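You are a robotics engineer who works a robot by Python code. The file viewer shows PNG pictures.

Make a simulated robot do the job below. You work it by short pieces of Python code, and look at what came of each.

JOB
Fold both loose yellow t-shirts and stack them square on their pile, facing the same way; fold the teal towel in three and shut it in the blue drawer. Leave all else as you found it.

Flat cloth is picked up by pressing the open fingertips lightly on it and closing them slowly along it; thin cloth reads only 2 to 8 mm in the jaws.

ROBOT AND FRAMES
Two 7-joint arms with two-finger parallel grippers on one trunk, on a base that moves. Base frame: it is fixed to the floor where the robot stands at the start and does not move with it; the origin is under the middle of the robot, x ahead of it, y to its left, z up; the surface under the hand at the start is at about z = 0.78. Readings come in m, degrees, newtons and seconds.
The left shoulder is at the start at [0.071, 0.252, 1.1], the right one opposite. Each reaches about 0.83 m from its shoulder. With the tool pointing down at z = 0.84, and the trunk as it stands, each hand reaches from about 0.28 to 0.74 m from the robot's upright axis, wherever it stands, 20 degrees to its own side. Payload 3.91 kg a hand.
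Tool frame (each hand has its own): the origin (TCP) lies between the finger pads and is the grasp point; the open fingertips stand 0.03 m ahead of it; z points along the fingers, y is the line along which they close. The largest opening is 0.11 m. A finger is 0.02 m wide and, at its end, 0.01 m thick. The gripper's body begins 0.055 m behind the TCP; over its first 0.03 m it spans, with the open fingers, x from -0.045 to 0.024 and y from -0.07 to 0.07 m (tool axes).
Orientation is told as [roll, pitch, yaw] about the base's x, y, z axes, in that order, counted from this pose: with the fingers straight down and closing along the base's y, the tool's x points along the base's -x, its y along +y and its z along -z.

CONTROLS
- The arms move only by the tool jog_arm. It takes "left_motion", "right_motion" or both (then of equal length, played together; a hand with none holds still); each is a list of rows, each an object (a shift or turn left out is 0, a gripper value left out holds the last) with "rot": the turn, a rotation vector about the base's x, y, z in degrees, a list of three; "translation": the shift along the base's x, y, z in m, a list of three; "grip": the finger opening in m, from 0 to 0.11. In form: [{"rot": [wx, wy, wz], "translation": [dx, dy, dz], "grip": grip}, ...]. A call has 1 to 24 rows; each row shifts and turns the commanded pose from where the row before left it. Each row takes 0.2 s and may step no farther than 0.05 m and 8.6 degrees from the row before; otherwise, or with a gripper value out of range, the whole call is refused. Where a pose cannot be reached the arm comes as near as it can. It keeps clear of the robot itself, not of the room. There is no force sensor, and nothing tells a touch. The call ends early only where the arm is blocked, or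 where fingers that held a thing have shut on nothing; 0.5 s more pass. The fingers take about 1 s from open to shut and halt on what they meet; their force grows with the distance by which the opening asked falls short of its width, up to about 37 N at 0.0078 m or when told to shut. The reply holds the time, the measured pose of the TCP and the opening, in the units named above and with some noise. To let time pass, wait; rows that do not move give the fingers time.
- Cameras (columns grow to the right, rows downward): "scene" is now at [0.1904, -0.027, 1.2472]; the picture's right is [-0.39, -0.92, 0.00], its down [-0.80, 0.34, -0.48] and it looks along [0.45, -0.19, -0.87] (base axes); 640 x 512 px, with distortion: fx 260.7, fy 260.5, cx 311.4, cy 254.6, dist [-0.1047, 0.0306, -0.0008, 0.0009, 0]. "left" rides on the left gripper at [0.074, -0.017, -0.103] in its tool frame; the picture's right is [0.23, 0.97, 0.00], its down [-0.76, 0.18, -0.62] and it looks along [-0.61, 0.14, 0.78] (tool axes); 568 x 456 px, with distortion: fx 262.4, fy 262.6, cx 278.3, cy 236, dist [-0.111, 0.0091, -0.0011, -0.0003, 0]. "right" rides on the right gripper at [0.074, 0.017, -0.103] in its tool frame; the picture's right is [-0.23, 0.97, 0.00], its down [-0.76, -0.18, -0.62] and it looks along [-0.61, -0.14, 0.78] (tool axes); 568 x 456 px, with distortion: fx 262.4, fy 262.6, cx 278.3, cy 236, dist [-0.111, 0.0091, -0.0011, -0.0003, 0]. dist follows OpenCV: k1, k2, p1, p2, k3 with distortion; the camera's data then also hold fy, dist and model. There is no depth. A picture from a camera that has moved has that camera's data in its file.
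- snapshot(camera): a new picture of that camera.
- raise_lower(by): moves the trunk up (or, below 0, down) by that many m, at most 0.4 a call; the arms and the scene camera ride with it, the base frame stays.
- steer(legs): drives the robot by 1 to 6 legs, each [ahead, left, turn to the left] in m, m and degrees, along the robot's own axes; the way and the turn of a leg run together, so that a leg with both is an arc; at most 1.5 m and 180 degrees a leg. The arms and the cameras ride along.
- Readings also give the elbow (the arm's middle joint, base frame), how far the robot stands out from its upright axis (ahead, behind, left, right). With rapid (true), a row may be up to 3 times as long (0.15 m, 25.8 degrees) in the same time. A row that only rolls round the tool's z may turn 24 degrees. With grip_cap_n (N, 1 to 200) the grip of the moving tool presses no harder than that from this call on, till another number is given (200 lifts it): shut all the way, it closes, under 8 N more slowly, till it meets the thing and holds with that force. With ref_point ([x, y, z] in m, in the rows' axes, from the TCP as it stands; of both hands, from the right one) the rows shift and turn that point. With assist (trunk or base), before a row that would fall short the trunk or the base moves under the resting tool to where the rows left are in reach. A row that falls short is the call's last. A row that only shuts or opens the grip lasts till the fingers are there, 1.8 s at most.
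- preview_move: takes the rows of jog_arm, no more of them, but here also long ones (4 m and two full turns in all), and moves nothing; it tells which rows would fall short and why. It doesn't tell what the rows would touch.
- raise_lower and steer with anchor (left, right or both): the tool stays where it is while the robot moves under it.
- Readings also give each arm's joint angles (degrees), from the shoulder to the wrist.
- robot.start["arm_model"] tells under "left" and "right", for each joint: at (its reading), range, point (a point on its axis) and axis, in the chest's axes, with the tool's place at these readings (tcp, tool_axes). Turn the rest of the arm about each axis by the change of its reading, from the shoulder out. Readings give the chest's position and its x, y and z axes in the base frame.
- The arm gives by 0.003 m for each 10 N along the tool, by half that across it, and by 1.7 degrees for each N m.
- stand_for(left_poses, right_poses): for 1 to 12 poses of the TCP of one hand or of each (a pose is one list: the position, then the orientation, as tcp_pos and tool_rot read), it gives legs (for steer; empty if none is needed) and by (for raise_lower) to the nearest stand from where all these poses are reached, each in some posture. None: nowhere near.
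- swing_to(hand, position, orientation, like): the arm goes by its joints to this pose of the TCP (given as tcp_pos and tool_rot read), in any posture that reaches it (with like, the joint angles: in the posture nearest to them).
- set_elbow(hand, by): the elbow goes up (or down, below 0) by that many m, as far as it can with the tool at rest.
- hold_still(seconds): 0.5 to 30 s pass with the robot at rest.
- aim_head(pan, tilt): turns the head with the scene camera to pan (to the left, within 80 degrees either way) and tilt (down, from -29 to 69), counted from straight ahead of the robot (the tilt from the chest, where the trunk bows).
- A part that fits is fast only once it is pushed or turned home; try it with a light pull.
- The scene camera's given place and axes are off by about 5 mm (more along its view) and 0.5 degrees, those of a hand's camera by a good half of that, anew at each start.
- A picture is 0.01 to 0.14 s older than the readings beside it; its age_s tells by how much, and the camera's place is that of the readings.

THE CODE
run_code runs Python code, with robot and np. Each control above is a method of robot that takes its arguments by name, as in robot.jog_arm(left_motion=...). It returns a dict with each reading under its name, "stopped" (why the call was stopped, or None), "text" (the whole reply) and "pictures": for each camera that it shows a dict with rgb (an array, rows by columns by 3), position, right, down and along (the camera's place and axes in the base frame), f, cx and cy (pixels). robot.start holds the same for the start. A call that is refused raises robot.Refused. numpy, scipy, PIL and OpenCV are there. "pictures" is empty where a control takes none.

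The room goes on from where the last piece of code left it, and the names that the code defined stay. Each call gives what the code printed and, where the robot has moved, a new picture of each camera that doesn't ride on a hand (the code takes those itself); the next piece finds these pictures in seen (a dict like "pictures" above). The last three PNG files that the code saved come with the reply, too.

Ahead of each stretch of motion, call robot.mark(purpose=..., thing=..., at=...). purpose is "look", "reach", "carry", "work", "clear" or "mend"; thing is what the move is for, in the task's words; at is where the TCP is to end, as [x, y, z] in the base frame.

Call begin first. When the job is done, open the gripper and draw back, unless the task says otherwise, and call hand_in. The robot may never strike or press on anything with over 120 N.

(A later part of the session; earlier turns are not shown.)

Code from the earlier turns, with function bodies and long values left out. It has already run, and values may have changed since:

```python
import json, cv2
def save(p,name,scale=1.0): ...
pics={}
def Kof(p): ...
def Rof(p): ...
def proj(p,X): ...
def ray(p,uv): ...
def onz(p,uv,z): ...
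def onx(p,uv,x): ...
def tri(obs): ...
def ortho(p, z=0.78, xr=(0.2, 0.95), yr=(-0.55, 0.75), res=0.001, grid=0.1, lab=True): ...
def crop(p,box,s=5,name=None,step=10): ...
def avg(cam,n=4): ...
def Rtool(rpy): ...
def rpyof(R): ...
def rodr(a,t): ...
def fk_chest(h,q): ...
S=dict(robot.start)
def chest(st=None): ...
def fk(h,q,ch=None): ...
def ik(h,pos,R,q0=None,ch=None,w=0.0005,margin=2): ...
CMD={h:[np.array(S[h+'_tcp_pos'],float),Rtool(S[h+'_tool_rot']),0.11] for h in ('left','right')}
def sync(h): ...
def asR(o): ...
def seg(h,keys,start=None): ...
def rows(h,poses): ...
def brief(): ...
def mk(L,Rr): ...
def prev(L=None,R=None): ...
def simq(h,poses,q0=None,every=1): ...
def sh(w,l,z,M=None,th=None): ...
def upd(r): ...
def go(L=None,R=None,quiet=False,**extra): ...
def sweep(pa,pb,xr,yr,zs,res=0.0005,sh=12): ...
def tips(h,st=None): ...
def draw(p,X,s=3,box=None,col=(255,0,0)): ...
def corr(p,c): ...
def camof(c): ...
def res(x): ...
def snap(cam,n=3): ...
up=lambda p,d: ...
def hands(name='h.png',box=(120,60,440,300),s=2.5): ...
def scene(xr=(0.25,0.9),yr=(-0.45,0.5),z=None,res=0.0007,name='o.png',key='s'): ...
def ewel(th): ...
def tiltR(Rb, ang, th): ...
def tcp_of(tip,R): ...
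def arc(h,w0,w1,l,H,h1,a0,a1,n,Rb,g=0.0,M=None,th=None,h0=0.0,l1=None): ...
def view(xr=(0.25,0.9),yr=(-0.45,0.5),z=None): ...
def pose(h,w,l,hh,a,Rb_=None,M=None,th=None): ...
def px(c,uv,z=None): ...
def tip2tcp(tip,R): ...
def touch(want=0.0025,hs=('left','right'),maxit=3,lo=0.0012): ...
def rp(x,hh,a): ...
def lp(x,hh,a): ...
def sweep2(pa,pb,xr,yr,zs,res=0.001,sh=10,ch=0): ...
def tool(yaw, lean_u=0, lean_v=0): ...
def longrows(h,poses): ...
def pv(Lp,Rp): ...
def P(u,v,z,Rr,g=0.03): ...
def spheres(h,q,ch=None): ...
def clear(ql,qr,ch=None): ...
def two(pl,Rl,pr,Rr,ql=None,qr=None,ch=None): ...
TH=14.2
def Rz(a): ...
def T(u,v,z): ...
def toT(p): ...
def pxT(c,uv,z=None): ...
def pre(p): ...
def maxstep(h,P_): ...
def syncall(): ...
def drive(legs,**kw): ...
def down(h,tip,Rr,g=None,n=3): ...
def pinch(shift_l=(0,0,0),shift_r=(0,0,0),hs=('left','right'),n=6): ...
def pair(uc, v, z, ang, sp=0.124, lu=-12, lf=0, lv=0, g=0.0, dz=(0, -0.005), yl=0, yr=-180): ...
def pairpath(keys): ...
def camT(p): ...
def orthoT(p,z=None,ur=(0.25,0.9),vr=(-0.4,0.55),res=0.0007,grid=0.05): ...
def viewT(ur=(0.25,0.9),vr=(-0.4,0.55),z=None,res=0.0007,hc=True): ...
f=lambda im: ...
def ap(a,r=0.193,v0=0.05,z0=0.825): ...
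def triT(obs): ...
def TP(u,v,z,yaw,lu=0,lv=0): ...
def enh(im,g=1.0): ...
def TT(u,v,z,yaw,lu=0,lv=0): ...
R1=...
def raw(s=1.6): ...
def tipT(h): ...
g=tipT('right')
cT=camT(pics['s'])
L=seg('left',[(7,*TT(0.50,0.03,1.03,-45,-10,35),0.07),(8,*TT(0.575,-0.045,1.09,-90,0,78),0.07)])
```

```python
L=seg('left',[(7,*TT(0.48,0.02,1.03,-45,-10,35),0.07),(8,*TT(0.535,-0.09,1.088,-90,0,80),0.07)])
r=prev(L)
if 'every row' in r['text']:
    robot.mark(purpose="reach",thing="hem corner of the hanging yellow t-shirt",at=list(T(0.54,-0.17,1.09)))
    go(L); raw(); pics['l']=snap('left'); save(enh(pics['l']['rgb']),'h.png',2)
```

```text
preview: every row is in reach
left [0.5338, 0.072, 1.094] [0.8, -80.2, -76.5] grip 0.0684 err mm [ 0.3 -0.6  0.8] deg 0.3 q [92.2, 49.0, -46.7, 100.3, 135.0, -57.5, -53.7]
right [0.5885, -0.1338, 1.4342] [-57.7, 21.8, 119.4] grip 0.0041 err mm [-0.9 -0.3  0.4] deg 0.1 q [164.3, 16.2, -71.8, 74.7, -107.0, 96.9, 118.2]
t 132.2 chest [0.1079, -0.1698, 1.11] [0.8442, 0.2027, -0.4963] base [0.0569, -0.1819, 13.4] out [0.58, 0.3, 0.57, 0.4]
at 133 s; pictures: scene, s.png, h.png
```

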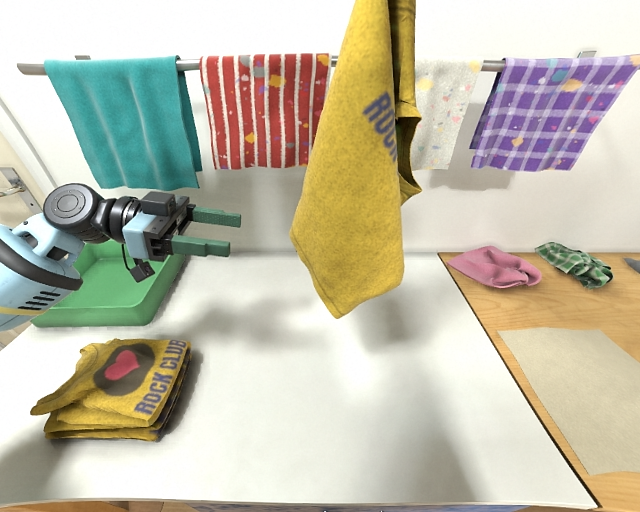

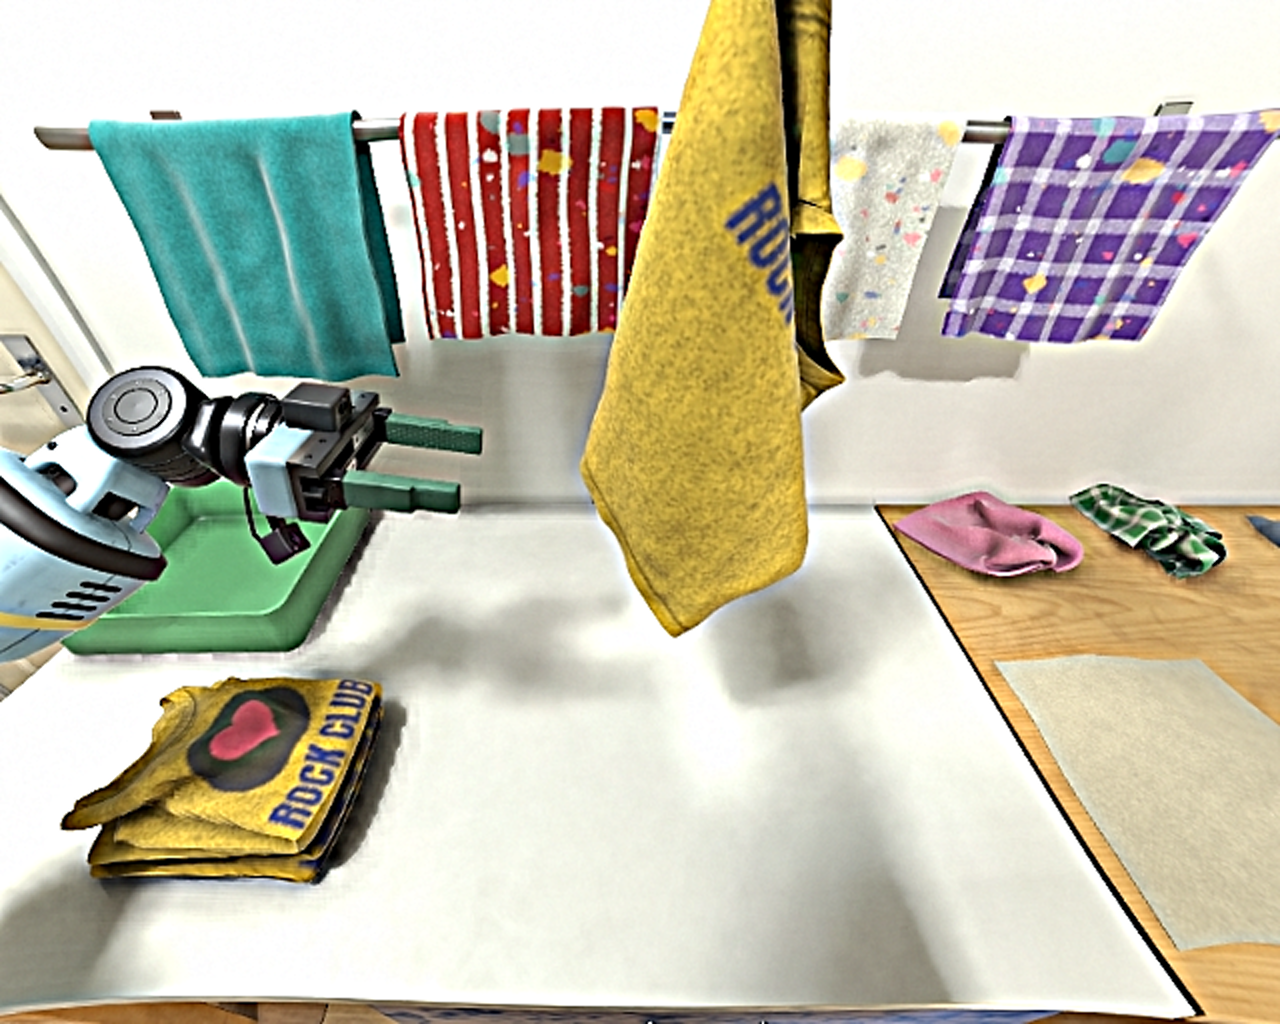

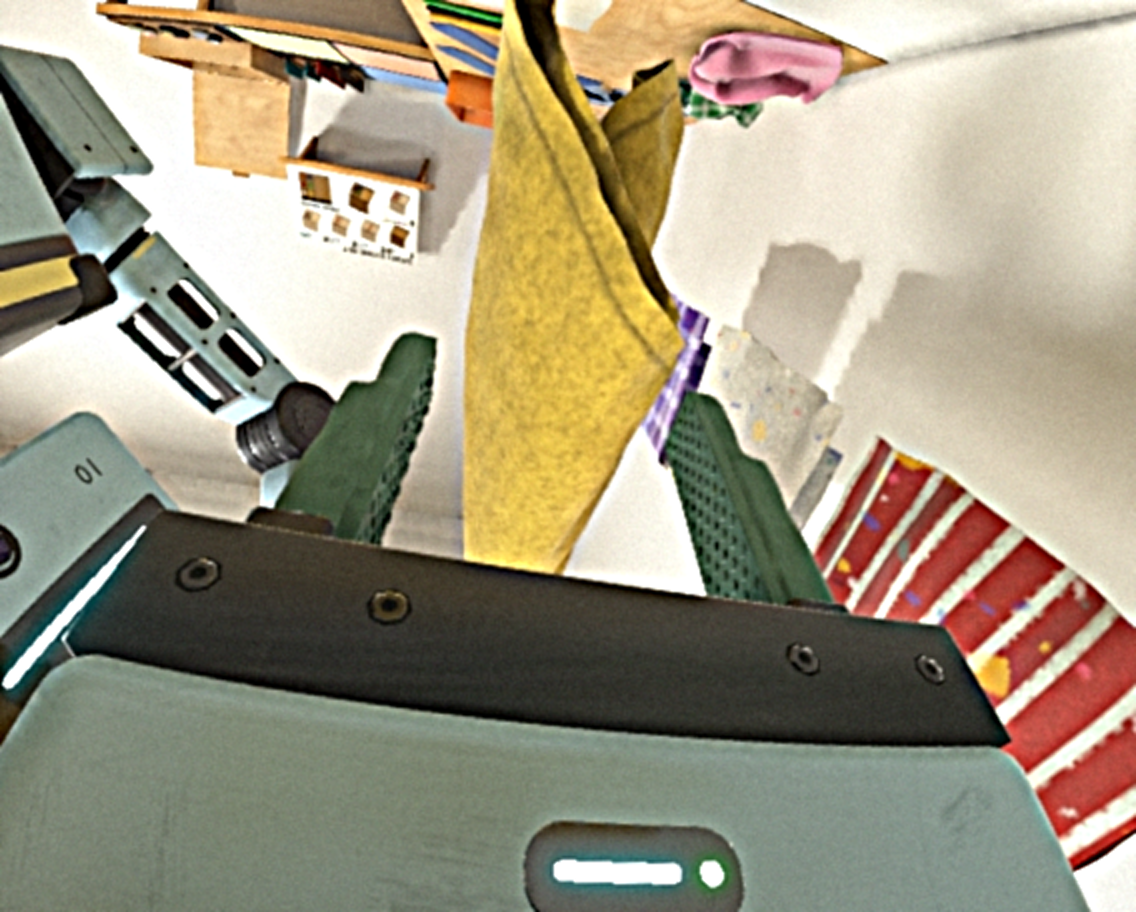

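```python
print(triT([('l',(342,172.5)),('s',(290,233))]))
cl=camT(pics['l']);cT=camT(pics['s']);g=tipT('right')
def raypts(c,uv,ds): 
    d=ray(c,uv)[0]; return np.array([c['position']+d*t for t in ds])
ims=[]
X=raypts(cl,(342,172.5),np.arange(0.18,0.34,0.02))
for x in X: print(x.round(3),np.linalg.norm(x-g).round(3),proj(cT,x)[0].round(1))
# hem stitch line points in the left picture
im=draw(cT,X,7,(270,190,370,330))
for uv in ((315,140),(300,115),(285,75)):
    Y=raypts(cl,uv,np.arange(0.16,0.30,0.01))
    for u,v in proj(cT,Y): cv2.circle(im,(int((u+.5-270)*7),int((v+.5-190)*7)),2,(0,0,255),-1)
save(im,'c1.png')
```

```text
(array([ 0.583, -0.162,  1.069]), [array([ -4.7, -16.5]), array([-2.9, -7.9])])
[ 0.576 -0.118  1.072] 0.381 [259.4 226. ]
[ 0.582 -0.136  1.076] 0.37 [271.1 221.8]
[ 0.589 -0.155  1.08 ] 0.361 [282.8 217.6]
[ 0.595 -0.173  1.083] 0.352 [294.3 213.5]
[ 0.602 -0.192  1.087] 0.344 [305.6 209.4]
[ 0.608 -0.211  1.091] 0.337 [316.8 205.5]
[ 0.615 -0.229  1.095] 0.332 [327.8 201.6]
[ 0.621 -0.248  1.098] 0.327 [338.6 197.8]
[ 0.628 -0.266  1.102] 0.324 [349.2 194.1]
at 133 s; pictures: c1.png
```

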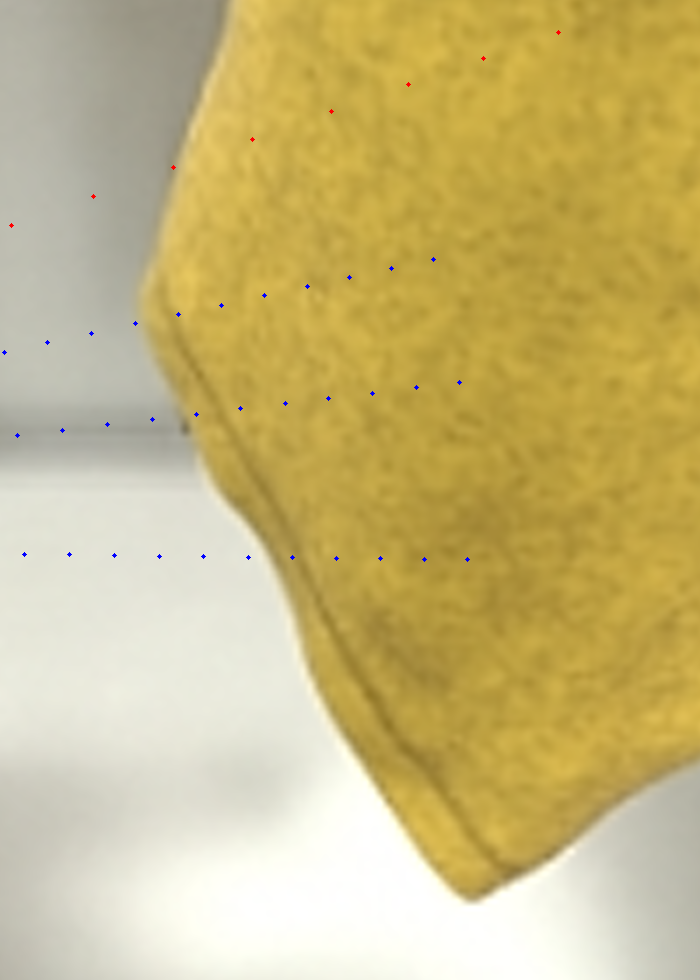

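```python
Rn=Rz(72)@CMD['right'][1]
R=seg('right',[(11,tcp_of(T(0.605,-0.262,1.419),Rn),Rn,None)])
r=prev(None,R);simq('right',R,every=5)
if 'every row' in r['text']:
    go(None,R); upd(robot.hold_still(seconds=1.0)); raw(); pics['l']=snap('left'); save(enh(pics['l']['rgb']),'h.png',2)
```

```text
preview: every row is in reach
0 [ 0.595 -0.133  1.434] [-58.  22. 126.] [ 162.   18.  -70.   75. -105.   93.  113.] 0.0 0.0
5 [ 0.622 -0.132  1.434] [-58.  22. 159.] [152.  22. -57.  67. -89.  82.  78.] 0.0 0.0
10 [ 0.65  -0.132  1.434] [ -58.   22. -169.] [154.   8. -47.  23. -73.  96.  30.] 0.0 0.0
left [0.5336, 0.0721, 1.0937] [0.3, -80.1, -75.8] grip 0.0684 err mm [ 0.1 -0.5  0.5] deg 0.3 q [92.1, 49.1, -46.7, 100.4, 134.9, -57.4, -53.5]
right [0.6484, -0.1314, 1.4342] [-57.8, 21.7, -168.7] grip 0.0041 err mm [-1.5  0.2  0.3] deg 0.2 q [153.6, 7.9, -44.8, 24.3, -74.9, 95.9, 30.8]
t 135.4 chest [0.1079, -0.1698, 1.1101] [0.8443, 0.2026, -0.4961] base [0.0569, -0.1819, 13.4] out [0.66, 0.3, 0.57, 0.35]
at 136 s; pictures: scene, s.png, h.png
```

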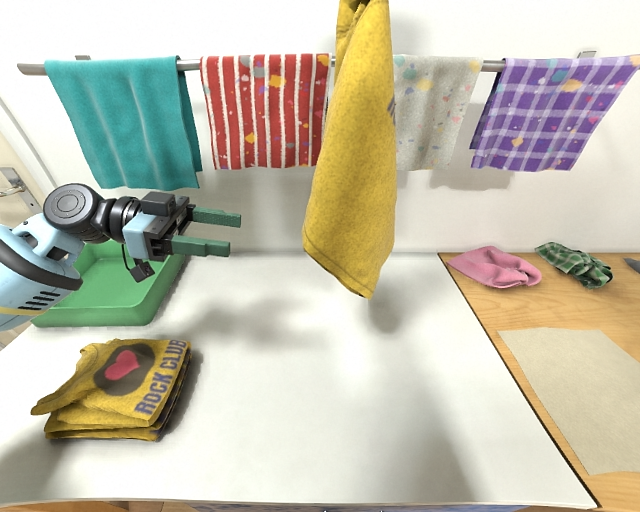

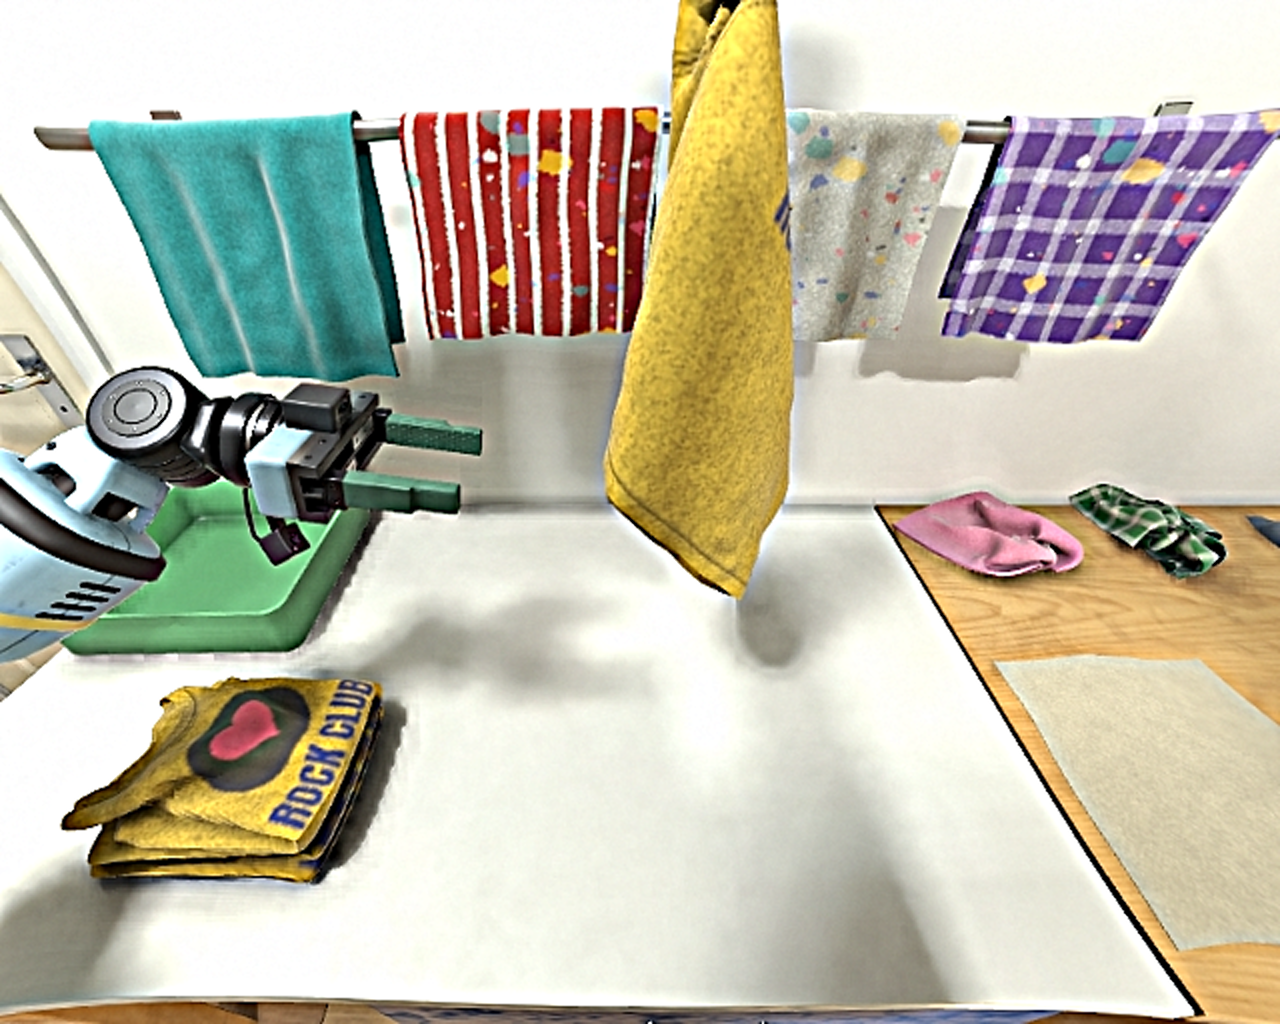

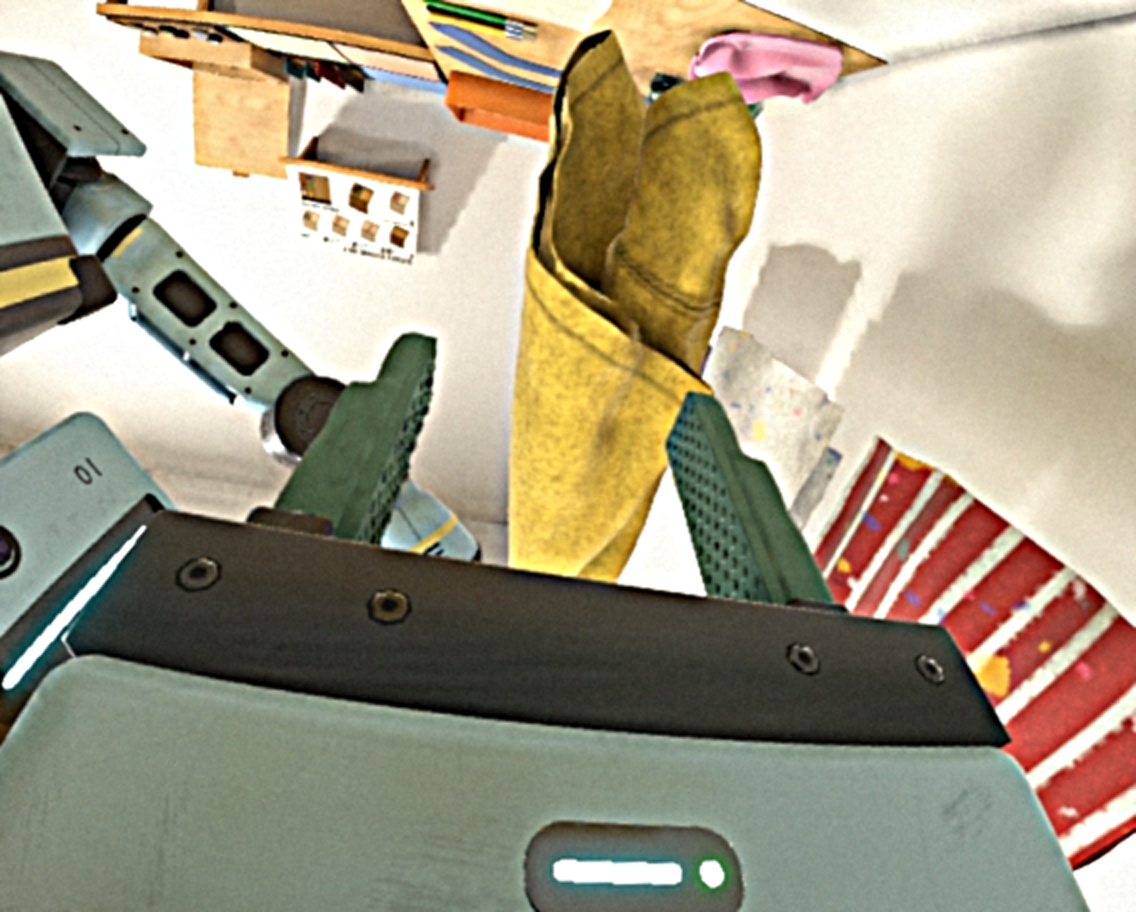

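```python
pics['l']=snap('left',6);pics['s']=snap('scene',6);pics['r']=snap('right',4)
cl=camT(pics['l']);cT=camT(pics['s']);g=tipT('right');print(g)
X=raypts(cl,(355,196),np.arange(0.22,0.40,0.02))
for x in X: print(x.round(3),np.linalg.norm(x-g).round(3),proj(cT,x)[0].round(1))
im=draw(cT,X,6,(280,160,420,320))
for uv in ((320,171),(290,150),(268,130)):
    Y=raypts(cl,uv,np.arange(0.2,0.34,0.01))
    for u,v in proj(cT,Y): cv2.circle(im,(int((u+.5-280)*6),int((v+.5-160)*6)),2,(0,0,255),-1)
    print(uv,[ (y.round(3).tolist(),proj(cT,y)[0].round().tolist()) for y in Y[2:9:2]])
b=crop(pics['l'],(240,130,400,290),6)
save(np.hstack([im,enh(b)]),'c1.png'); save(enh(pics['r']['rgb']),'h.png',1.6)
```

```text
[ 0.60380358 -0.2617652   1.41934662]
[ 0.603 -0.146  1.094] 0.346 [277.2 206.1]
[ 0.61  -0.164  1.099] 0.335 [288.2 201.1]
[ 0.618 -0.181  1.104] 0.326 [299.  196.1]
[ 0.626 -0.199  1.109] 0.318 [309.6 191.3]
[ 0.633 -0.217  1.114] 0.31 [320.1 186.6]
[ 0.641 -0.235  1.119] 0.304 [330.4 181.9]
[ 0.649 -0.252  1.124] 0.299 [340.4 177.4]
[ 0.657 -0.27   1.129] 0.295 [350.3 173. ]
[ 0.664 -0.288  1.134] 0.293 [360.  168.8]
(320, 171) [([0.572, -0.159, 1.083], [284.0, 221.0]), ([0.577, -0.178, 1.087], [297.0, 217.0]), ([0.582, -0.197, 1.091], [309.0, 213.0]), ([0.587, -0.216, 1.095], [321.0, 209.0])]
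(290, 150) [([0.545, -0.166, 1.073], [288.0, 235.0]), ([0.548, -0.186, 1.077], [301.0, 232.0]), ([0.55, -0.205, 1.08], [315.0, 230.0]), ([0.553, -0.225, 1.083], [328.0, 227.0])]
(268, 130) [([0.525, -0.169, 1.063], [290.0, 249.0]), ([0.526, -0.189, 1.065], [304.0, 247.0]), ([0.526, -0.209, 1.067], [317.0, 246.0]), ([0.527, -0.229, 1.069], [331.0, 244.0])]
at 136 s; pictures: c1.png, h.png
```

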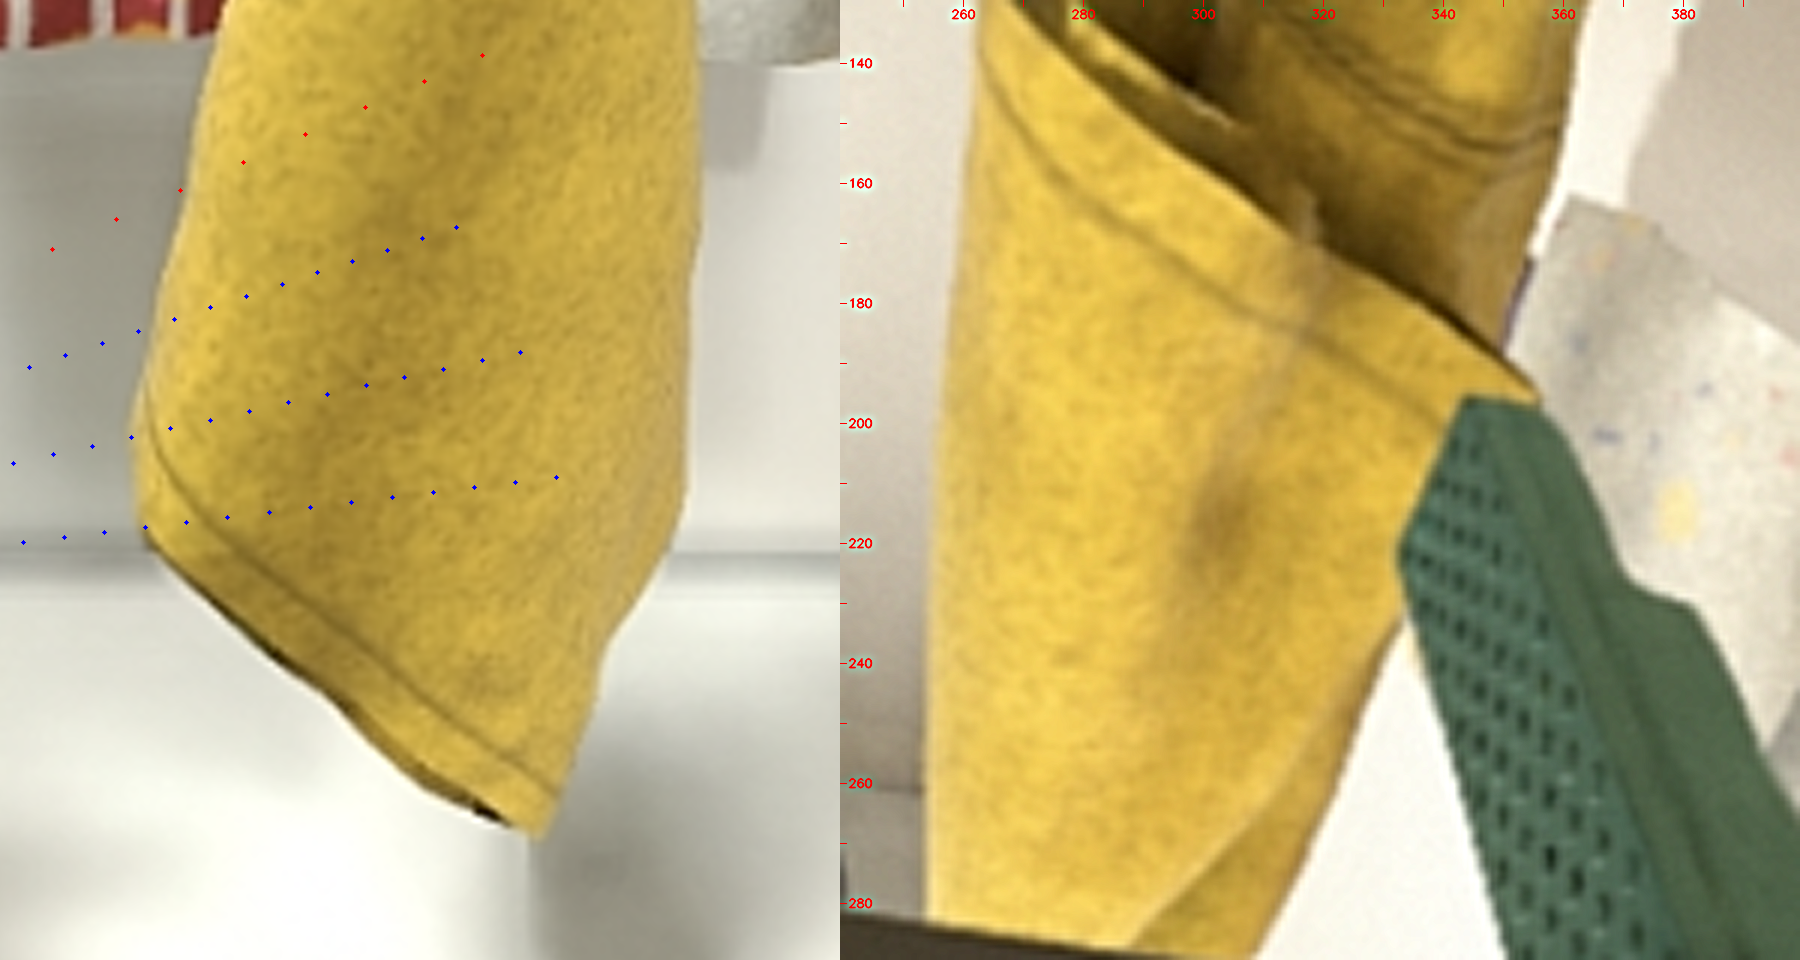

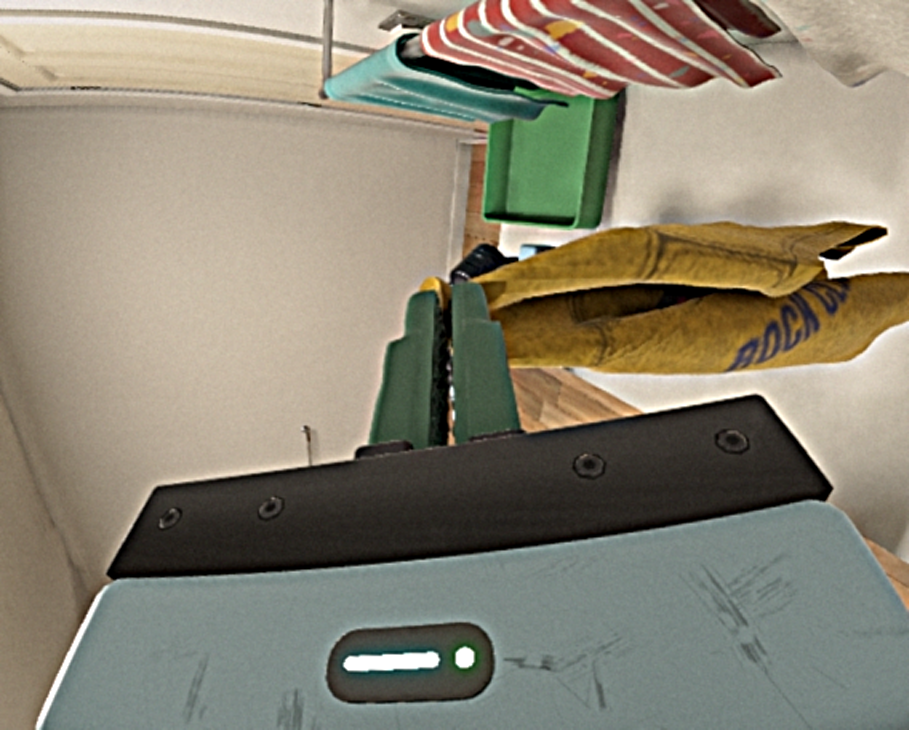

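```python
def heading(Rr): 
    x=Rz(-TH)@Rr[:,0]; return np.degrees(np.arctan2(x[1],x[0]))
print(heading(CMD['right'][1]))
Rn=Rz(TH+25)@tool(-135,-58,0);print(heading(Rn))
Rn=Rz(TH+20)@tool(-108,-58,0);print(heading(Rn))
R=seg('right',[(13,tcp_of(T(0.61,-0.245,1.419),Rn),Rn,None)])
print([round(heading(x[1])) for x in R],maxstep('right',R))
simq('right',R,every=4);r=prev(None,R)
```

```text
-2.799999999999994
87.0800217871046
100.23053500394353
[3, 9, 17, 26, 36, 47, 57, 67, 76, 84, 90, 96, 100] (np.float64(0.003), np.float64(8.8))
0 [ 0.648 -0.129  1.434] [ -51.   28. -163.] [159.   3. -47.  11. -77.  99.  17.] 0.0004 0.1
2 [ 0.645 -0.125  1.434] [ -35.   38. -149.] [161.   1. -51.  11. -82. 100.   3.] 0.0023 0.6
3 [ 0.644 -0.123  1.434] [ -26.   41. -140.] [162.  -0. -52.  11. -84. 100.  -5.] 0.0021 0.5
4 [ 0.642 -0.12   1.434] [ -15.   44. -130.] [163.  -1. -54.  11. -86. 100. -12.] 0.0009 0.2
8 [ 0.636 -0.111  1.435] [ 29.  38. -89.] [159.   7. -60.  41. -93.  95. -24.] 0.0 0.0
12 [ 0.63  -0.102  1.435] [ 57.  15. -66.] [ 158.   13.  -65.   62. -103.   87.  -40.] 0.0 0.0
preview: right hand would fall short: row 2, 3, 4, 5 (row 2: the arm is stretched; short by 0.002 m and 4.0 degrees; another posture of the arm reaches the last pose; with assist the robot looks for a place from which the rows are in reach)
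at 136 s; pictures: scene
```

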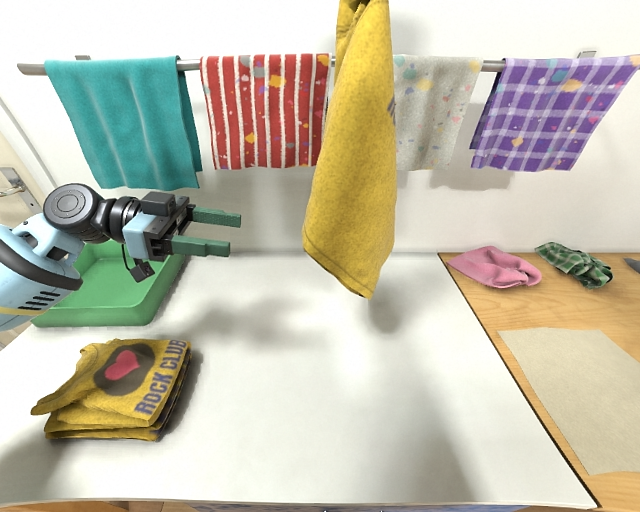

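```python
Rn=Rz(TH+35)@tool(-152,-60,0);print(heading(Rn))
Rm=seg('right',[(10,None,Rn,None)])[3][1]
R=seg('right',[(4,tcp_of(T(0.59,-0.255,1.40),Rm),Rm,None),(6,tcp_of(T(0.60,-0.245,1.40),Rn),Rn,None)])
print([round(heading(x[1])) for x in R],maxstep('right',R))
r=prev(None,R)
if 'every row' in r['text']:
    go(None,R); upd(robot.hold_still(seconds=1.0)); raw(); pics['l']=snap('left',5); save(enh(pics['l']['rgb']),'h.png',2)
```

```text
81.7604228473504
[1, 5, 10, 17, 26, 36, 47, 60, 71, 82] (np.float64(0.007), np.float64(7.9))
preview: every row is in reach
left [0.5335, 0.0721, 1.0939] [0.3, -80.1, -75.9] grip 0.0684 err mm [ 0.  -0.5  0.7] deg 0.2 q [92.1, 49.1, -46.7, 100.4, 134.9, -57.4, -53.5]
right [0.624, -0.1099, 1.415] [39.0, 49.8, -84.2] grip 0.0041 err mm [-0.8  0.1  0. ] deg 0.1 q [150.1, 19.2, -57.0, 70.7, -97.9, 83.3, -5.3]
t 138.8 chest [0.1076, -0.1696, 1.1105] [0.8444, 0.2026, -0.496] base [0.0569, -0.1819, 13.4] out [0.6, 0.3, 0.57, 0.42]
at 140 s; pictures: scene, s.png, h.png
```

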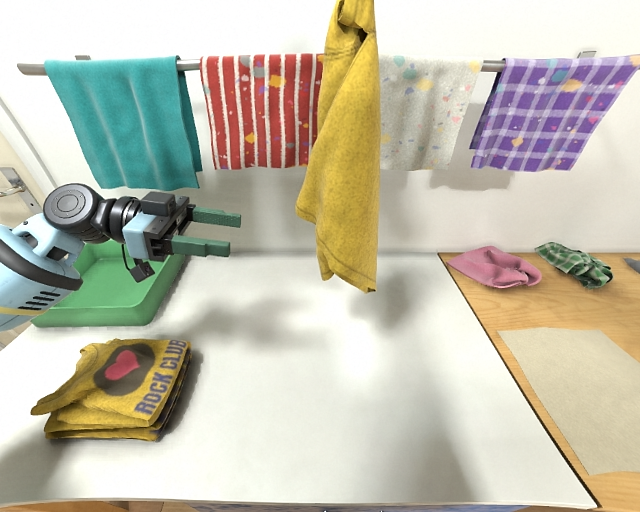

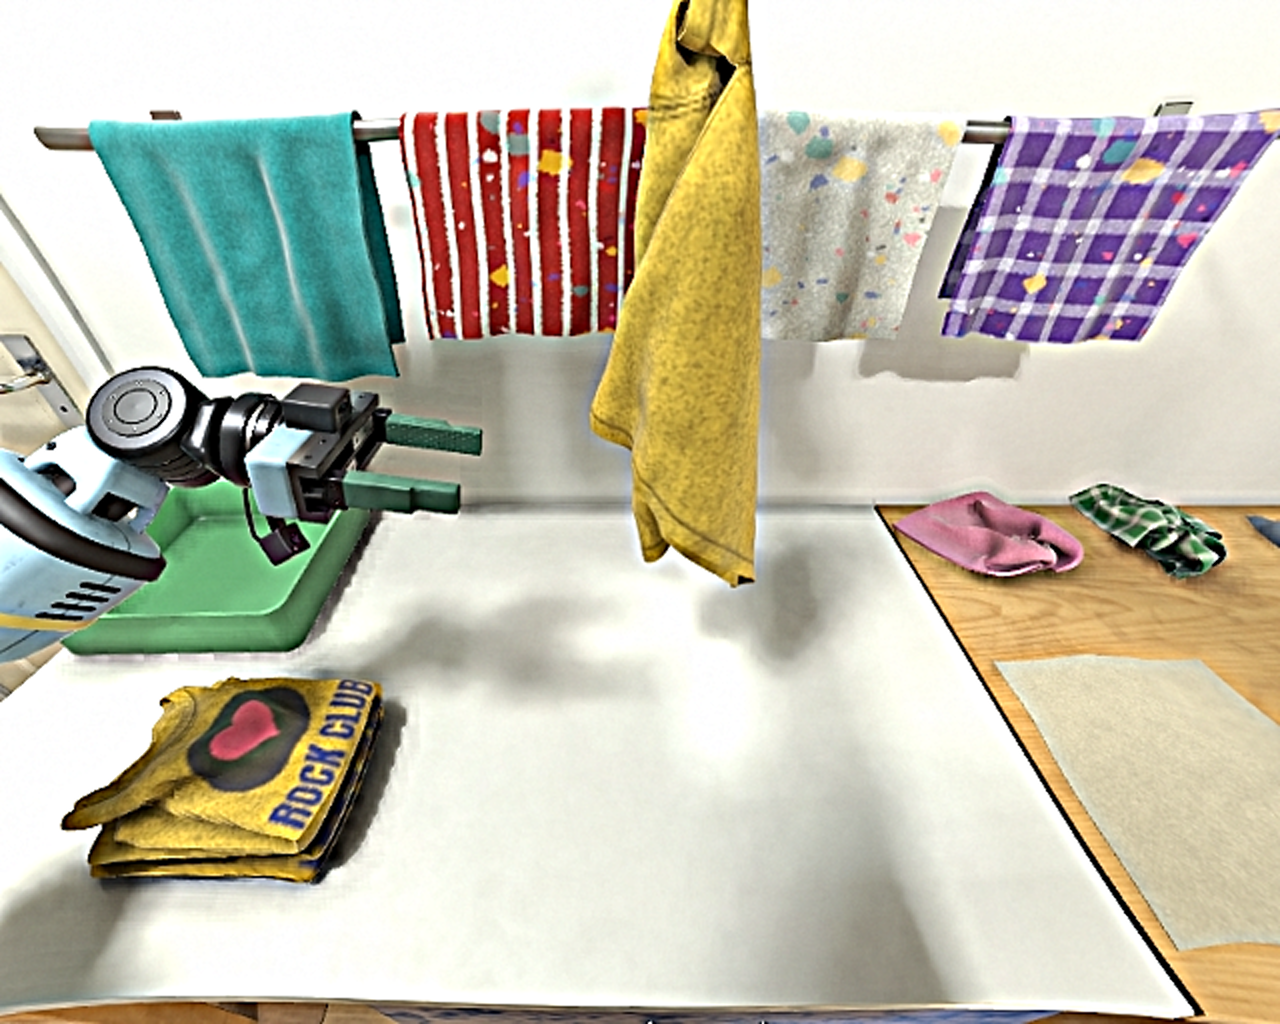

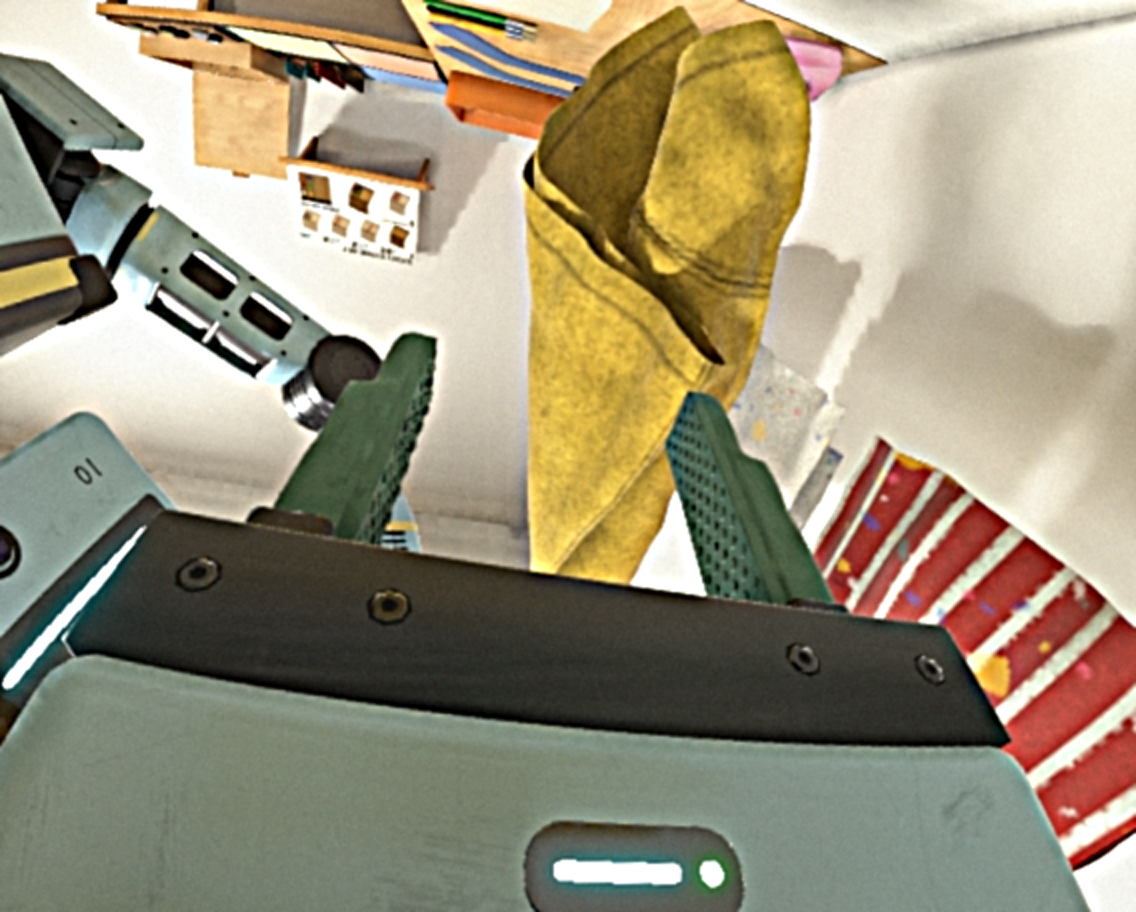

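```python
pics['l']=snap('left',6);pics['s']=snap('scene',6)
cl=camT(pics['l']);cT=camT(pics['s']);g=tipT('right');print(g)
print(triT([('l',(360,182)),('s',(296,212))]))
im=draw(cT,raypts(cl,(360,182),np.arange(0.22,0.34,0.01)),8,(280,150,390,300))
for uv in ((335,157),(310,135),(285,113),(322,232),(300,259)):
    Y=raypts(cl,uv,np.arange(0.2,0.38,0.01))
    for u,v in proj(cT,Y): cv2.circle(im,(int((u+.5-280)*8),int((v+.5-150)*8)),2,(0,0,255),-1)
    print(uv,[ (y.round(3).tolist(),proj(cT,y)[0].round().tolist()) for y in Y[2:15:2]])
b=crop(pics['l'],(255,90,385,290),6)
save(np.hstack([im,enh(b)]),'c1.png')
```

```text
[ 0.59931657 -0.24466469  1.39968796]
(array([ 0.612, -0.174,  1.083]), [array([-1.2, -5.8]), array([-1.2, -2.9])])
(335, 157) [([0.581, -0.159, 1.07], [285.0, 225.0]), ([0.586, -0.178, 1.073], [297.0, 222.0]), ([0.592, -0.197, 1.075], [309.0, 219.0]), ([0.598, -0.216, 1.078], [320.0, 215.0]), ([0.604, -0.235, 1.081], [331.0, 212.0]), ([0.609, -0.254, 1.084], [342.0, 209.0]), ([0.615, -0.273, 1.087], [353.0, 206.0])]
(310, 135) [([0.558, -0.166, 1.059], [289.0, 239.0]), ([0.562, -0.186, 1.06], [302.0, 237.0]), ([0.565, -0.205, 1.062], [314.0, 234.0]), ([0.569, -0.225, 1.064], [326.0, 232.0]), ([0.572, -0.244, 1.066], [338.0, 229.0]), ([0.576, -0.264, 1.068], [350.0, 227.0]), ([0.58, -0.283, 1.07], [362.0, 225.0])]
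(285, 113) [([0.535, -0.17, 1.047], [291.0, 253.0]), ([0.537, -0.19, 1.048], [304.0, 252.0]), ([0.538, -0.21, 1.049], [318.0, 251.0]), ([0.54, -0.23, 1.05], [330.0, 250.0]), ([0.541, -0.249, 1.05], [343.0, 248.0]), ([0.543, -0.269, 1.051], [356.0, 247.0]), ([0.545, -0.289, 1.052], [369.0, 246.0])]
(322, 232) [([0.584, -0.14, 1.128], [271.0, 191.0]), ([0.59, -0.158, 1.136], [282.0, 184.0]), ([0.596, -0.175, 1.144], [294.0, 177.0]), ([0.602, -0.192, 1.152], [305.0, 171.0]), ([0.608, -0.209, 1.16], [316.0, 164.0]), ([0.614, -0.227, 1.169], [328.0, 157.0]), ([0.62, -0.244, 1.177], [339.0, 151.0])]
(300, 259) [([0.57, -0.132, 1.152], [262.0, 179.0]), ([0.575, -0.148, 1.162], [273.0, 170.0]), ([0.58, -0.165, 1.172], [285.0, 162.0]), ([0.585, -0.181, 1.183], [297.0, 153.0]), ([0.589, -0.197, 1.193], [308.0, 145.0]), ([0.594, -0.214, 1.203], [320.0, 136.0]), ([0.599, -0.23, 1.214], [332.0, 127.0])]
at 140 s; pictures: c1.png
```

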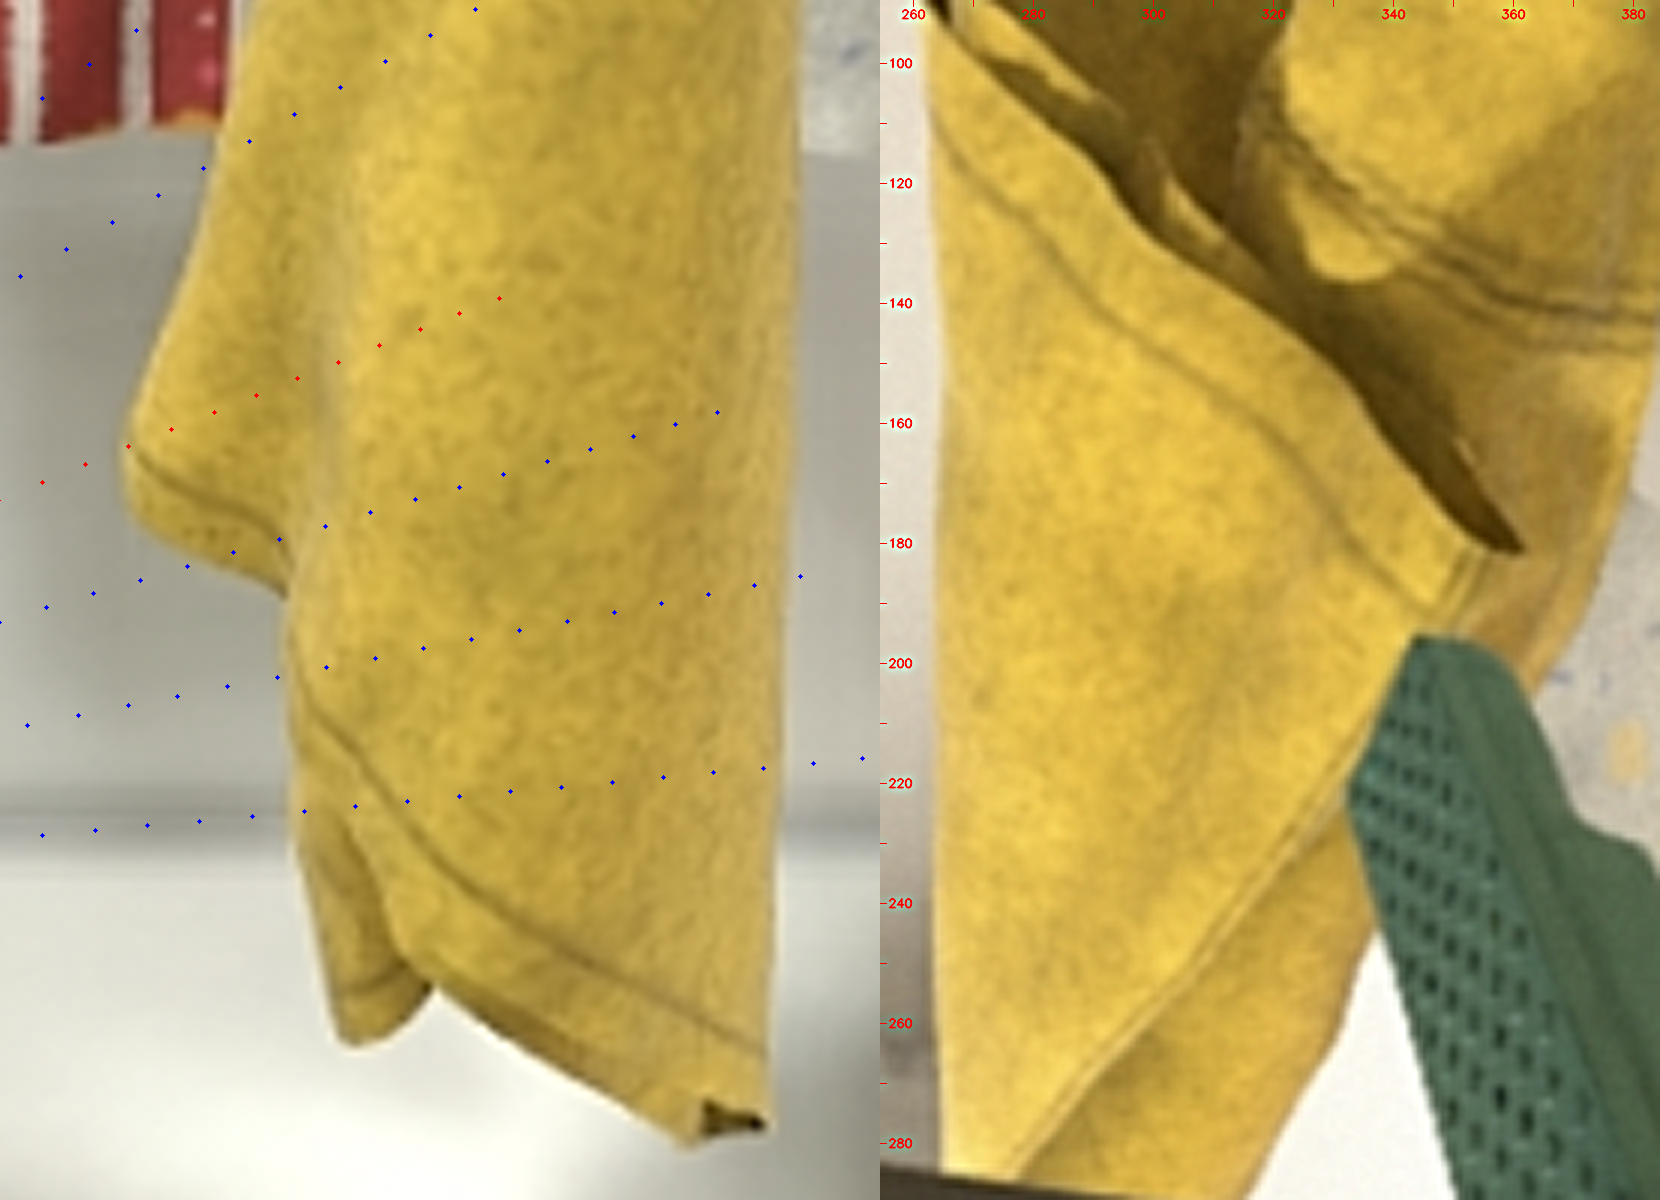

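```python
print(triT([('l',(353,179)),('s',(296,214))]))
Rl=Rz(TH-14)@tool(-90,0,78)
print('fingers',(Rz(-TH)@Rl[:,2]).round(2))
tp=T(0.596,-0.199,1.097)
L=seg('left',[(4,tcp_of(tp,Rl)-0.055*Rl[:,2],Rl,0.058),(4,tcp_of(tp,Rl),None,None)])
r=prev(L)
if 'every row' in r['text']:
    go(L); pics['l']=snap('left',4);pics['s']=snap('scene',4)
    save(np.hstack([enh(crop(pics['s'],(230,140,390,300),5)),enh(crop(pics['l'],(140,60,460,380),2.5,step=20))]),'c1.png')
```

```text
(array([ 0.605, -0.174,  1.083]), [array([-1.1, -5.3]), array([-1.1, -2.7])])
fingers [-0.24 -0.95 -0.21]
preview: every row is in reach
left [0.6262, -0.0187, 1.1036] [-0.6, -78.1, -89.2] grip 0.0576 err mm [-0.3 -1.3  0.4] deg 0.2 q [105.1, 21.4, -52.3, 66.6, 132.9, -75.1, -62.4]
right [0.6242, -0.1099, 1.4148] [38.7, 49.8, -84.4] grip 0.0041 err mm [-0.6  0.1 -0.2] deg 0.3 q [150.1, 19.1, -56.9, 70.6, -97.8, 83.3, -5.2]
t 142.1 chest [0.1078, -0.1697, 1.1105] [0.8443, 0.2027, -0.4961] base [0.0569, -0.1819, 13.4] out [0.69, 0.3, 0.43, 0.42]
at 142 s; pictures: scene, c1.png
```

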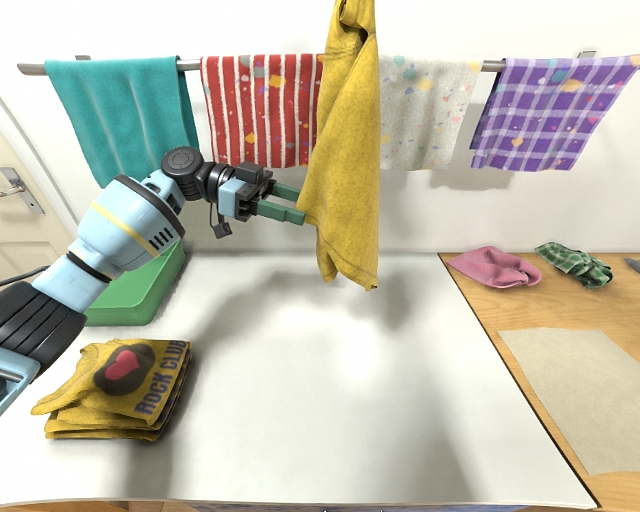

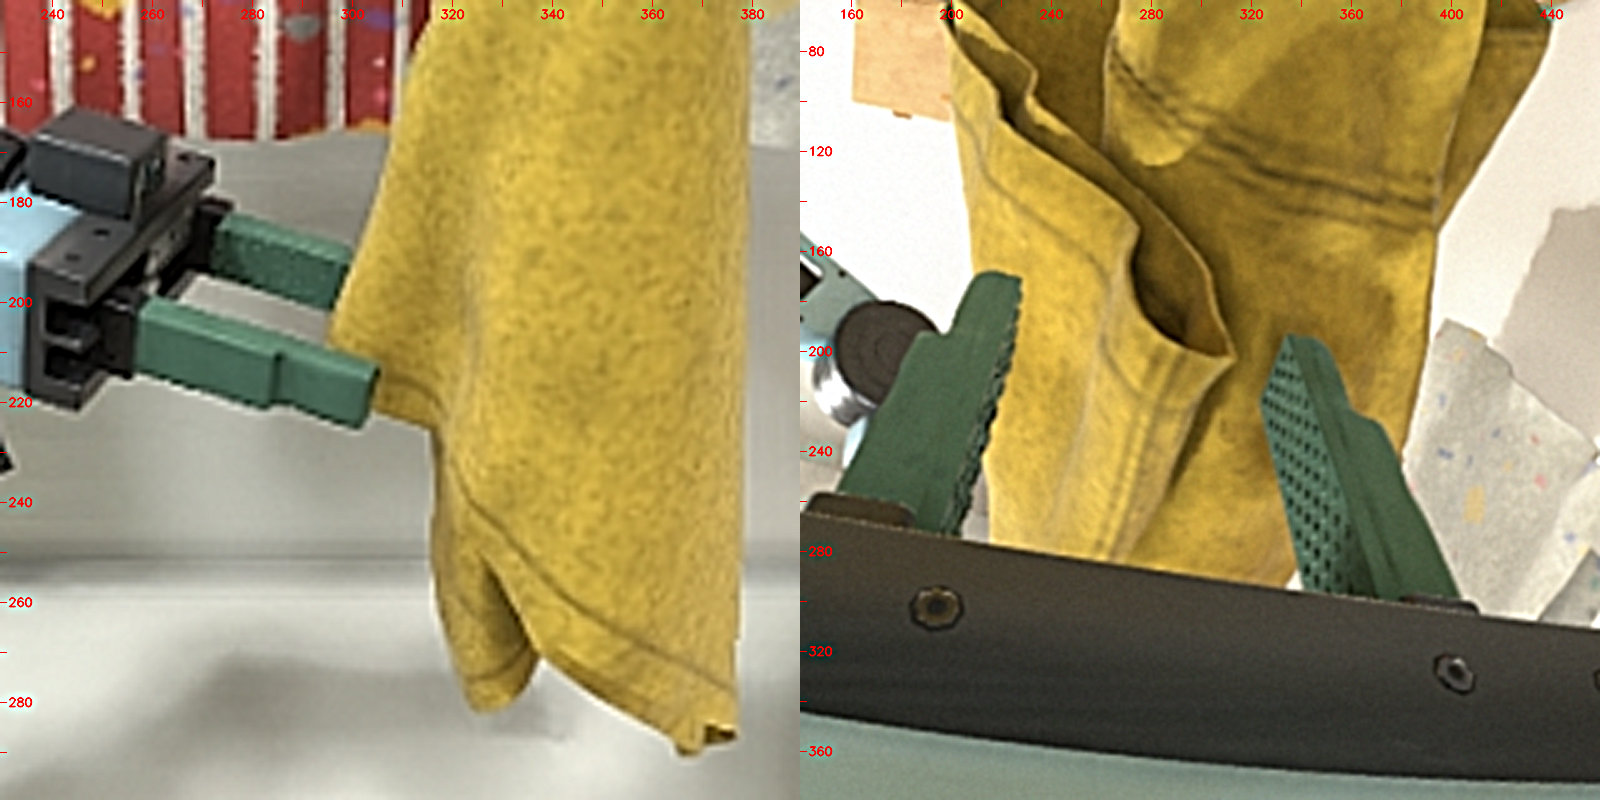

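```python
pics['l2']=pics['l']
X,e=tri([(pics['l'],(291,200)),(cl and dict(cl,**{k:Rz(TH)@np.asarray(cl[k]) for k in ('position','right','down','along')}),(353,179))])
print(toT(X),e,'in tool',(Rtool(S['left_tool_rot']).T@(X-np.array(S['left_tcp_pos']))).round(4))
c=CMD['left'][0]+0.005*Rl[:,2]+T(0.003,0,-0.001)
go(seg('left',[(2,c,None,0.04),(2,c+0.001*Rl[:,2],None,0.014),(1,None,None,0.0)]))
pics['l']=snap('left',4);pics['s']=snap('scene',4)
save(np.hstack([enh(crop(pics['s'],(230,140,390,300),5)),enh(crop(pics['l'],(140,60,460,380),2.5,step=20))]),'c1.png')
```

```text
[ 0.60530111 -0.16867246  1.08608223] [array([ 0.1, -1. ]), array([-0. ,  0.5])] in tool [0.0179 0.002  0.    ]
left [0.6294, -0.0235, 1.1012] [-0.6, -78.1, -89.2] grip 0.0026 err mm [-0.  -1.   0.2] deg 0.2 q [105.1, 20.4, -52.4, 65.7, 132.5, -75.0, -62.7]
right [0.6241, -0.1098, 1.4148] [38.7, 49.8, -84.4] grip 0.0041 err mm [-0.7  0.2 -0.2] deg 0.3 q [150.1, 19.1, -56.9, 70.6, -97.8, 83.3, -5.2]
t 145.3 chest [0.1077, -0.1696, 1.1105] [0.8443, 0.2026, -0.4961] base [0.0569, -0.1818, 13.4] out [0.7, 0.3, 0.43, 0.42]
at 146 s; pictures: scene, c1.png
```

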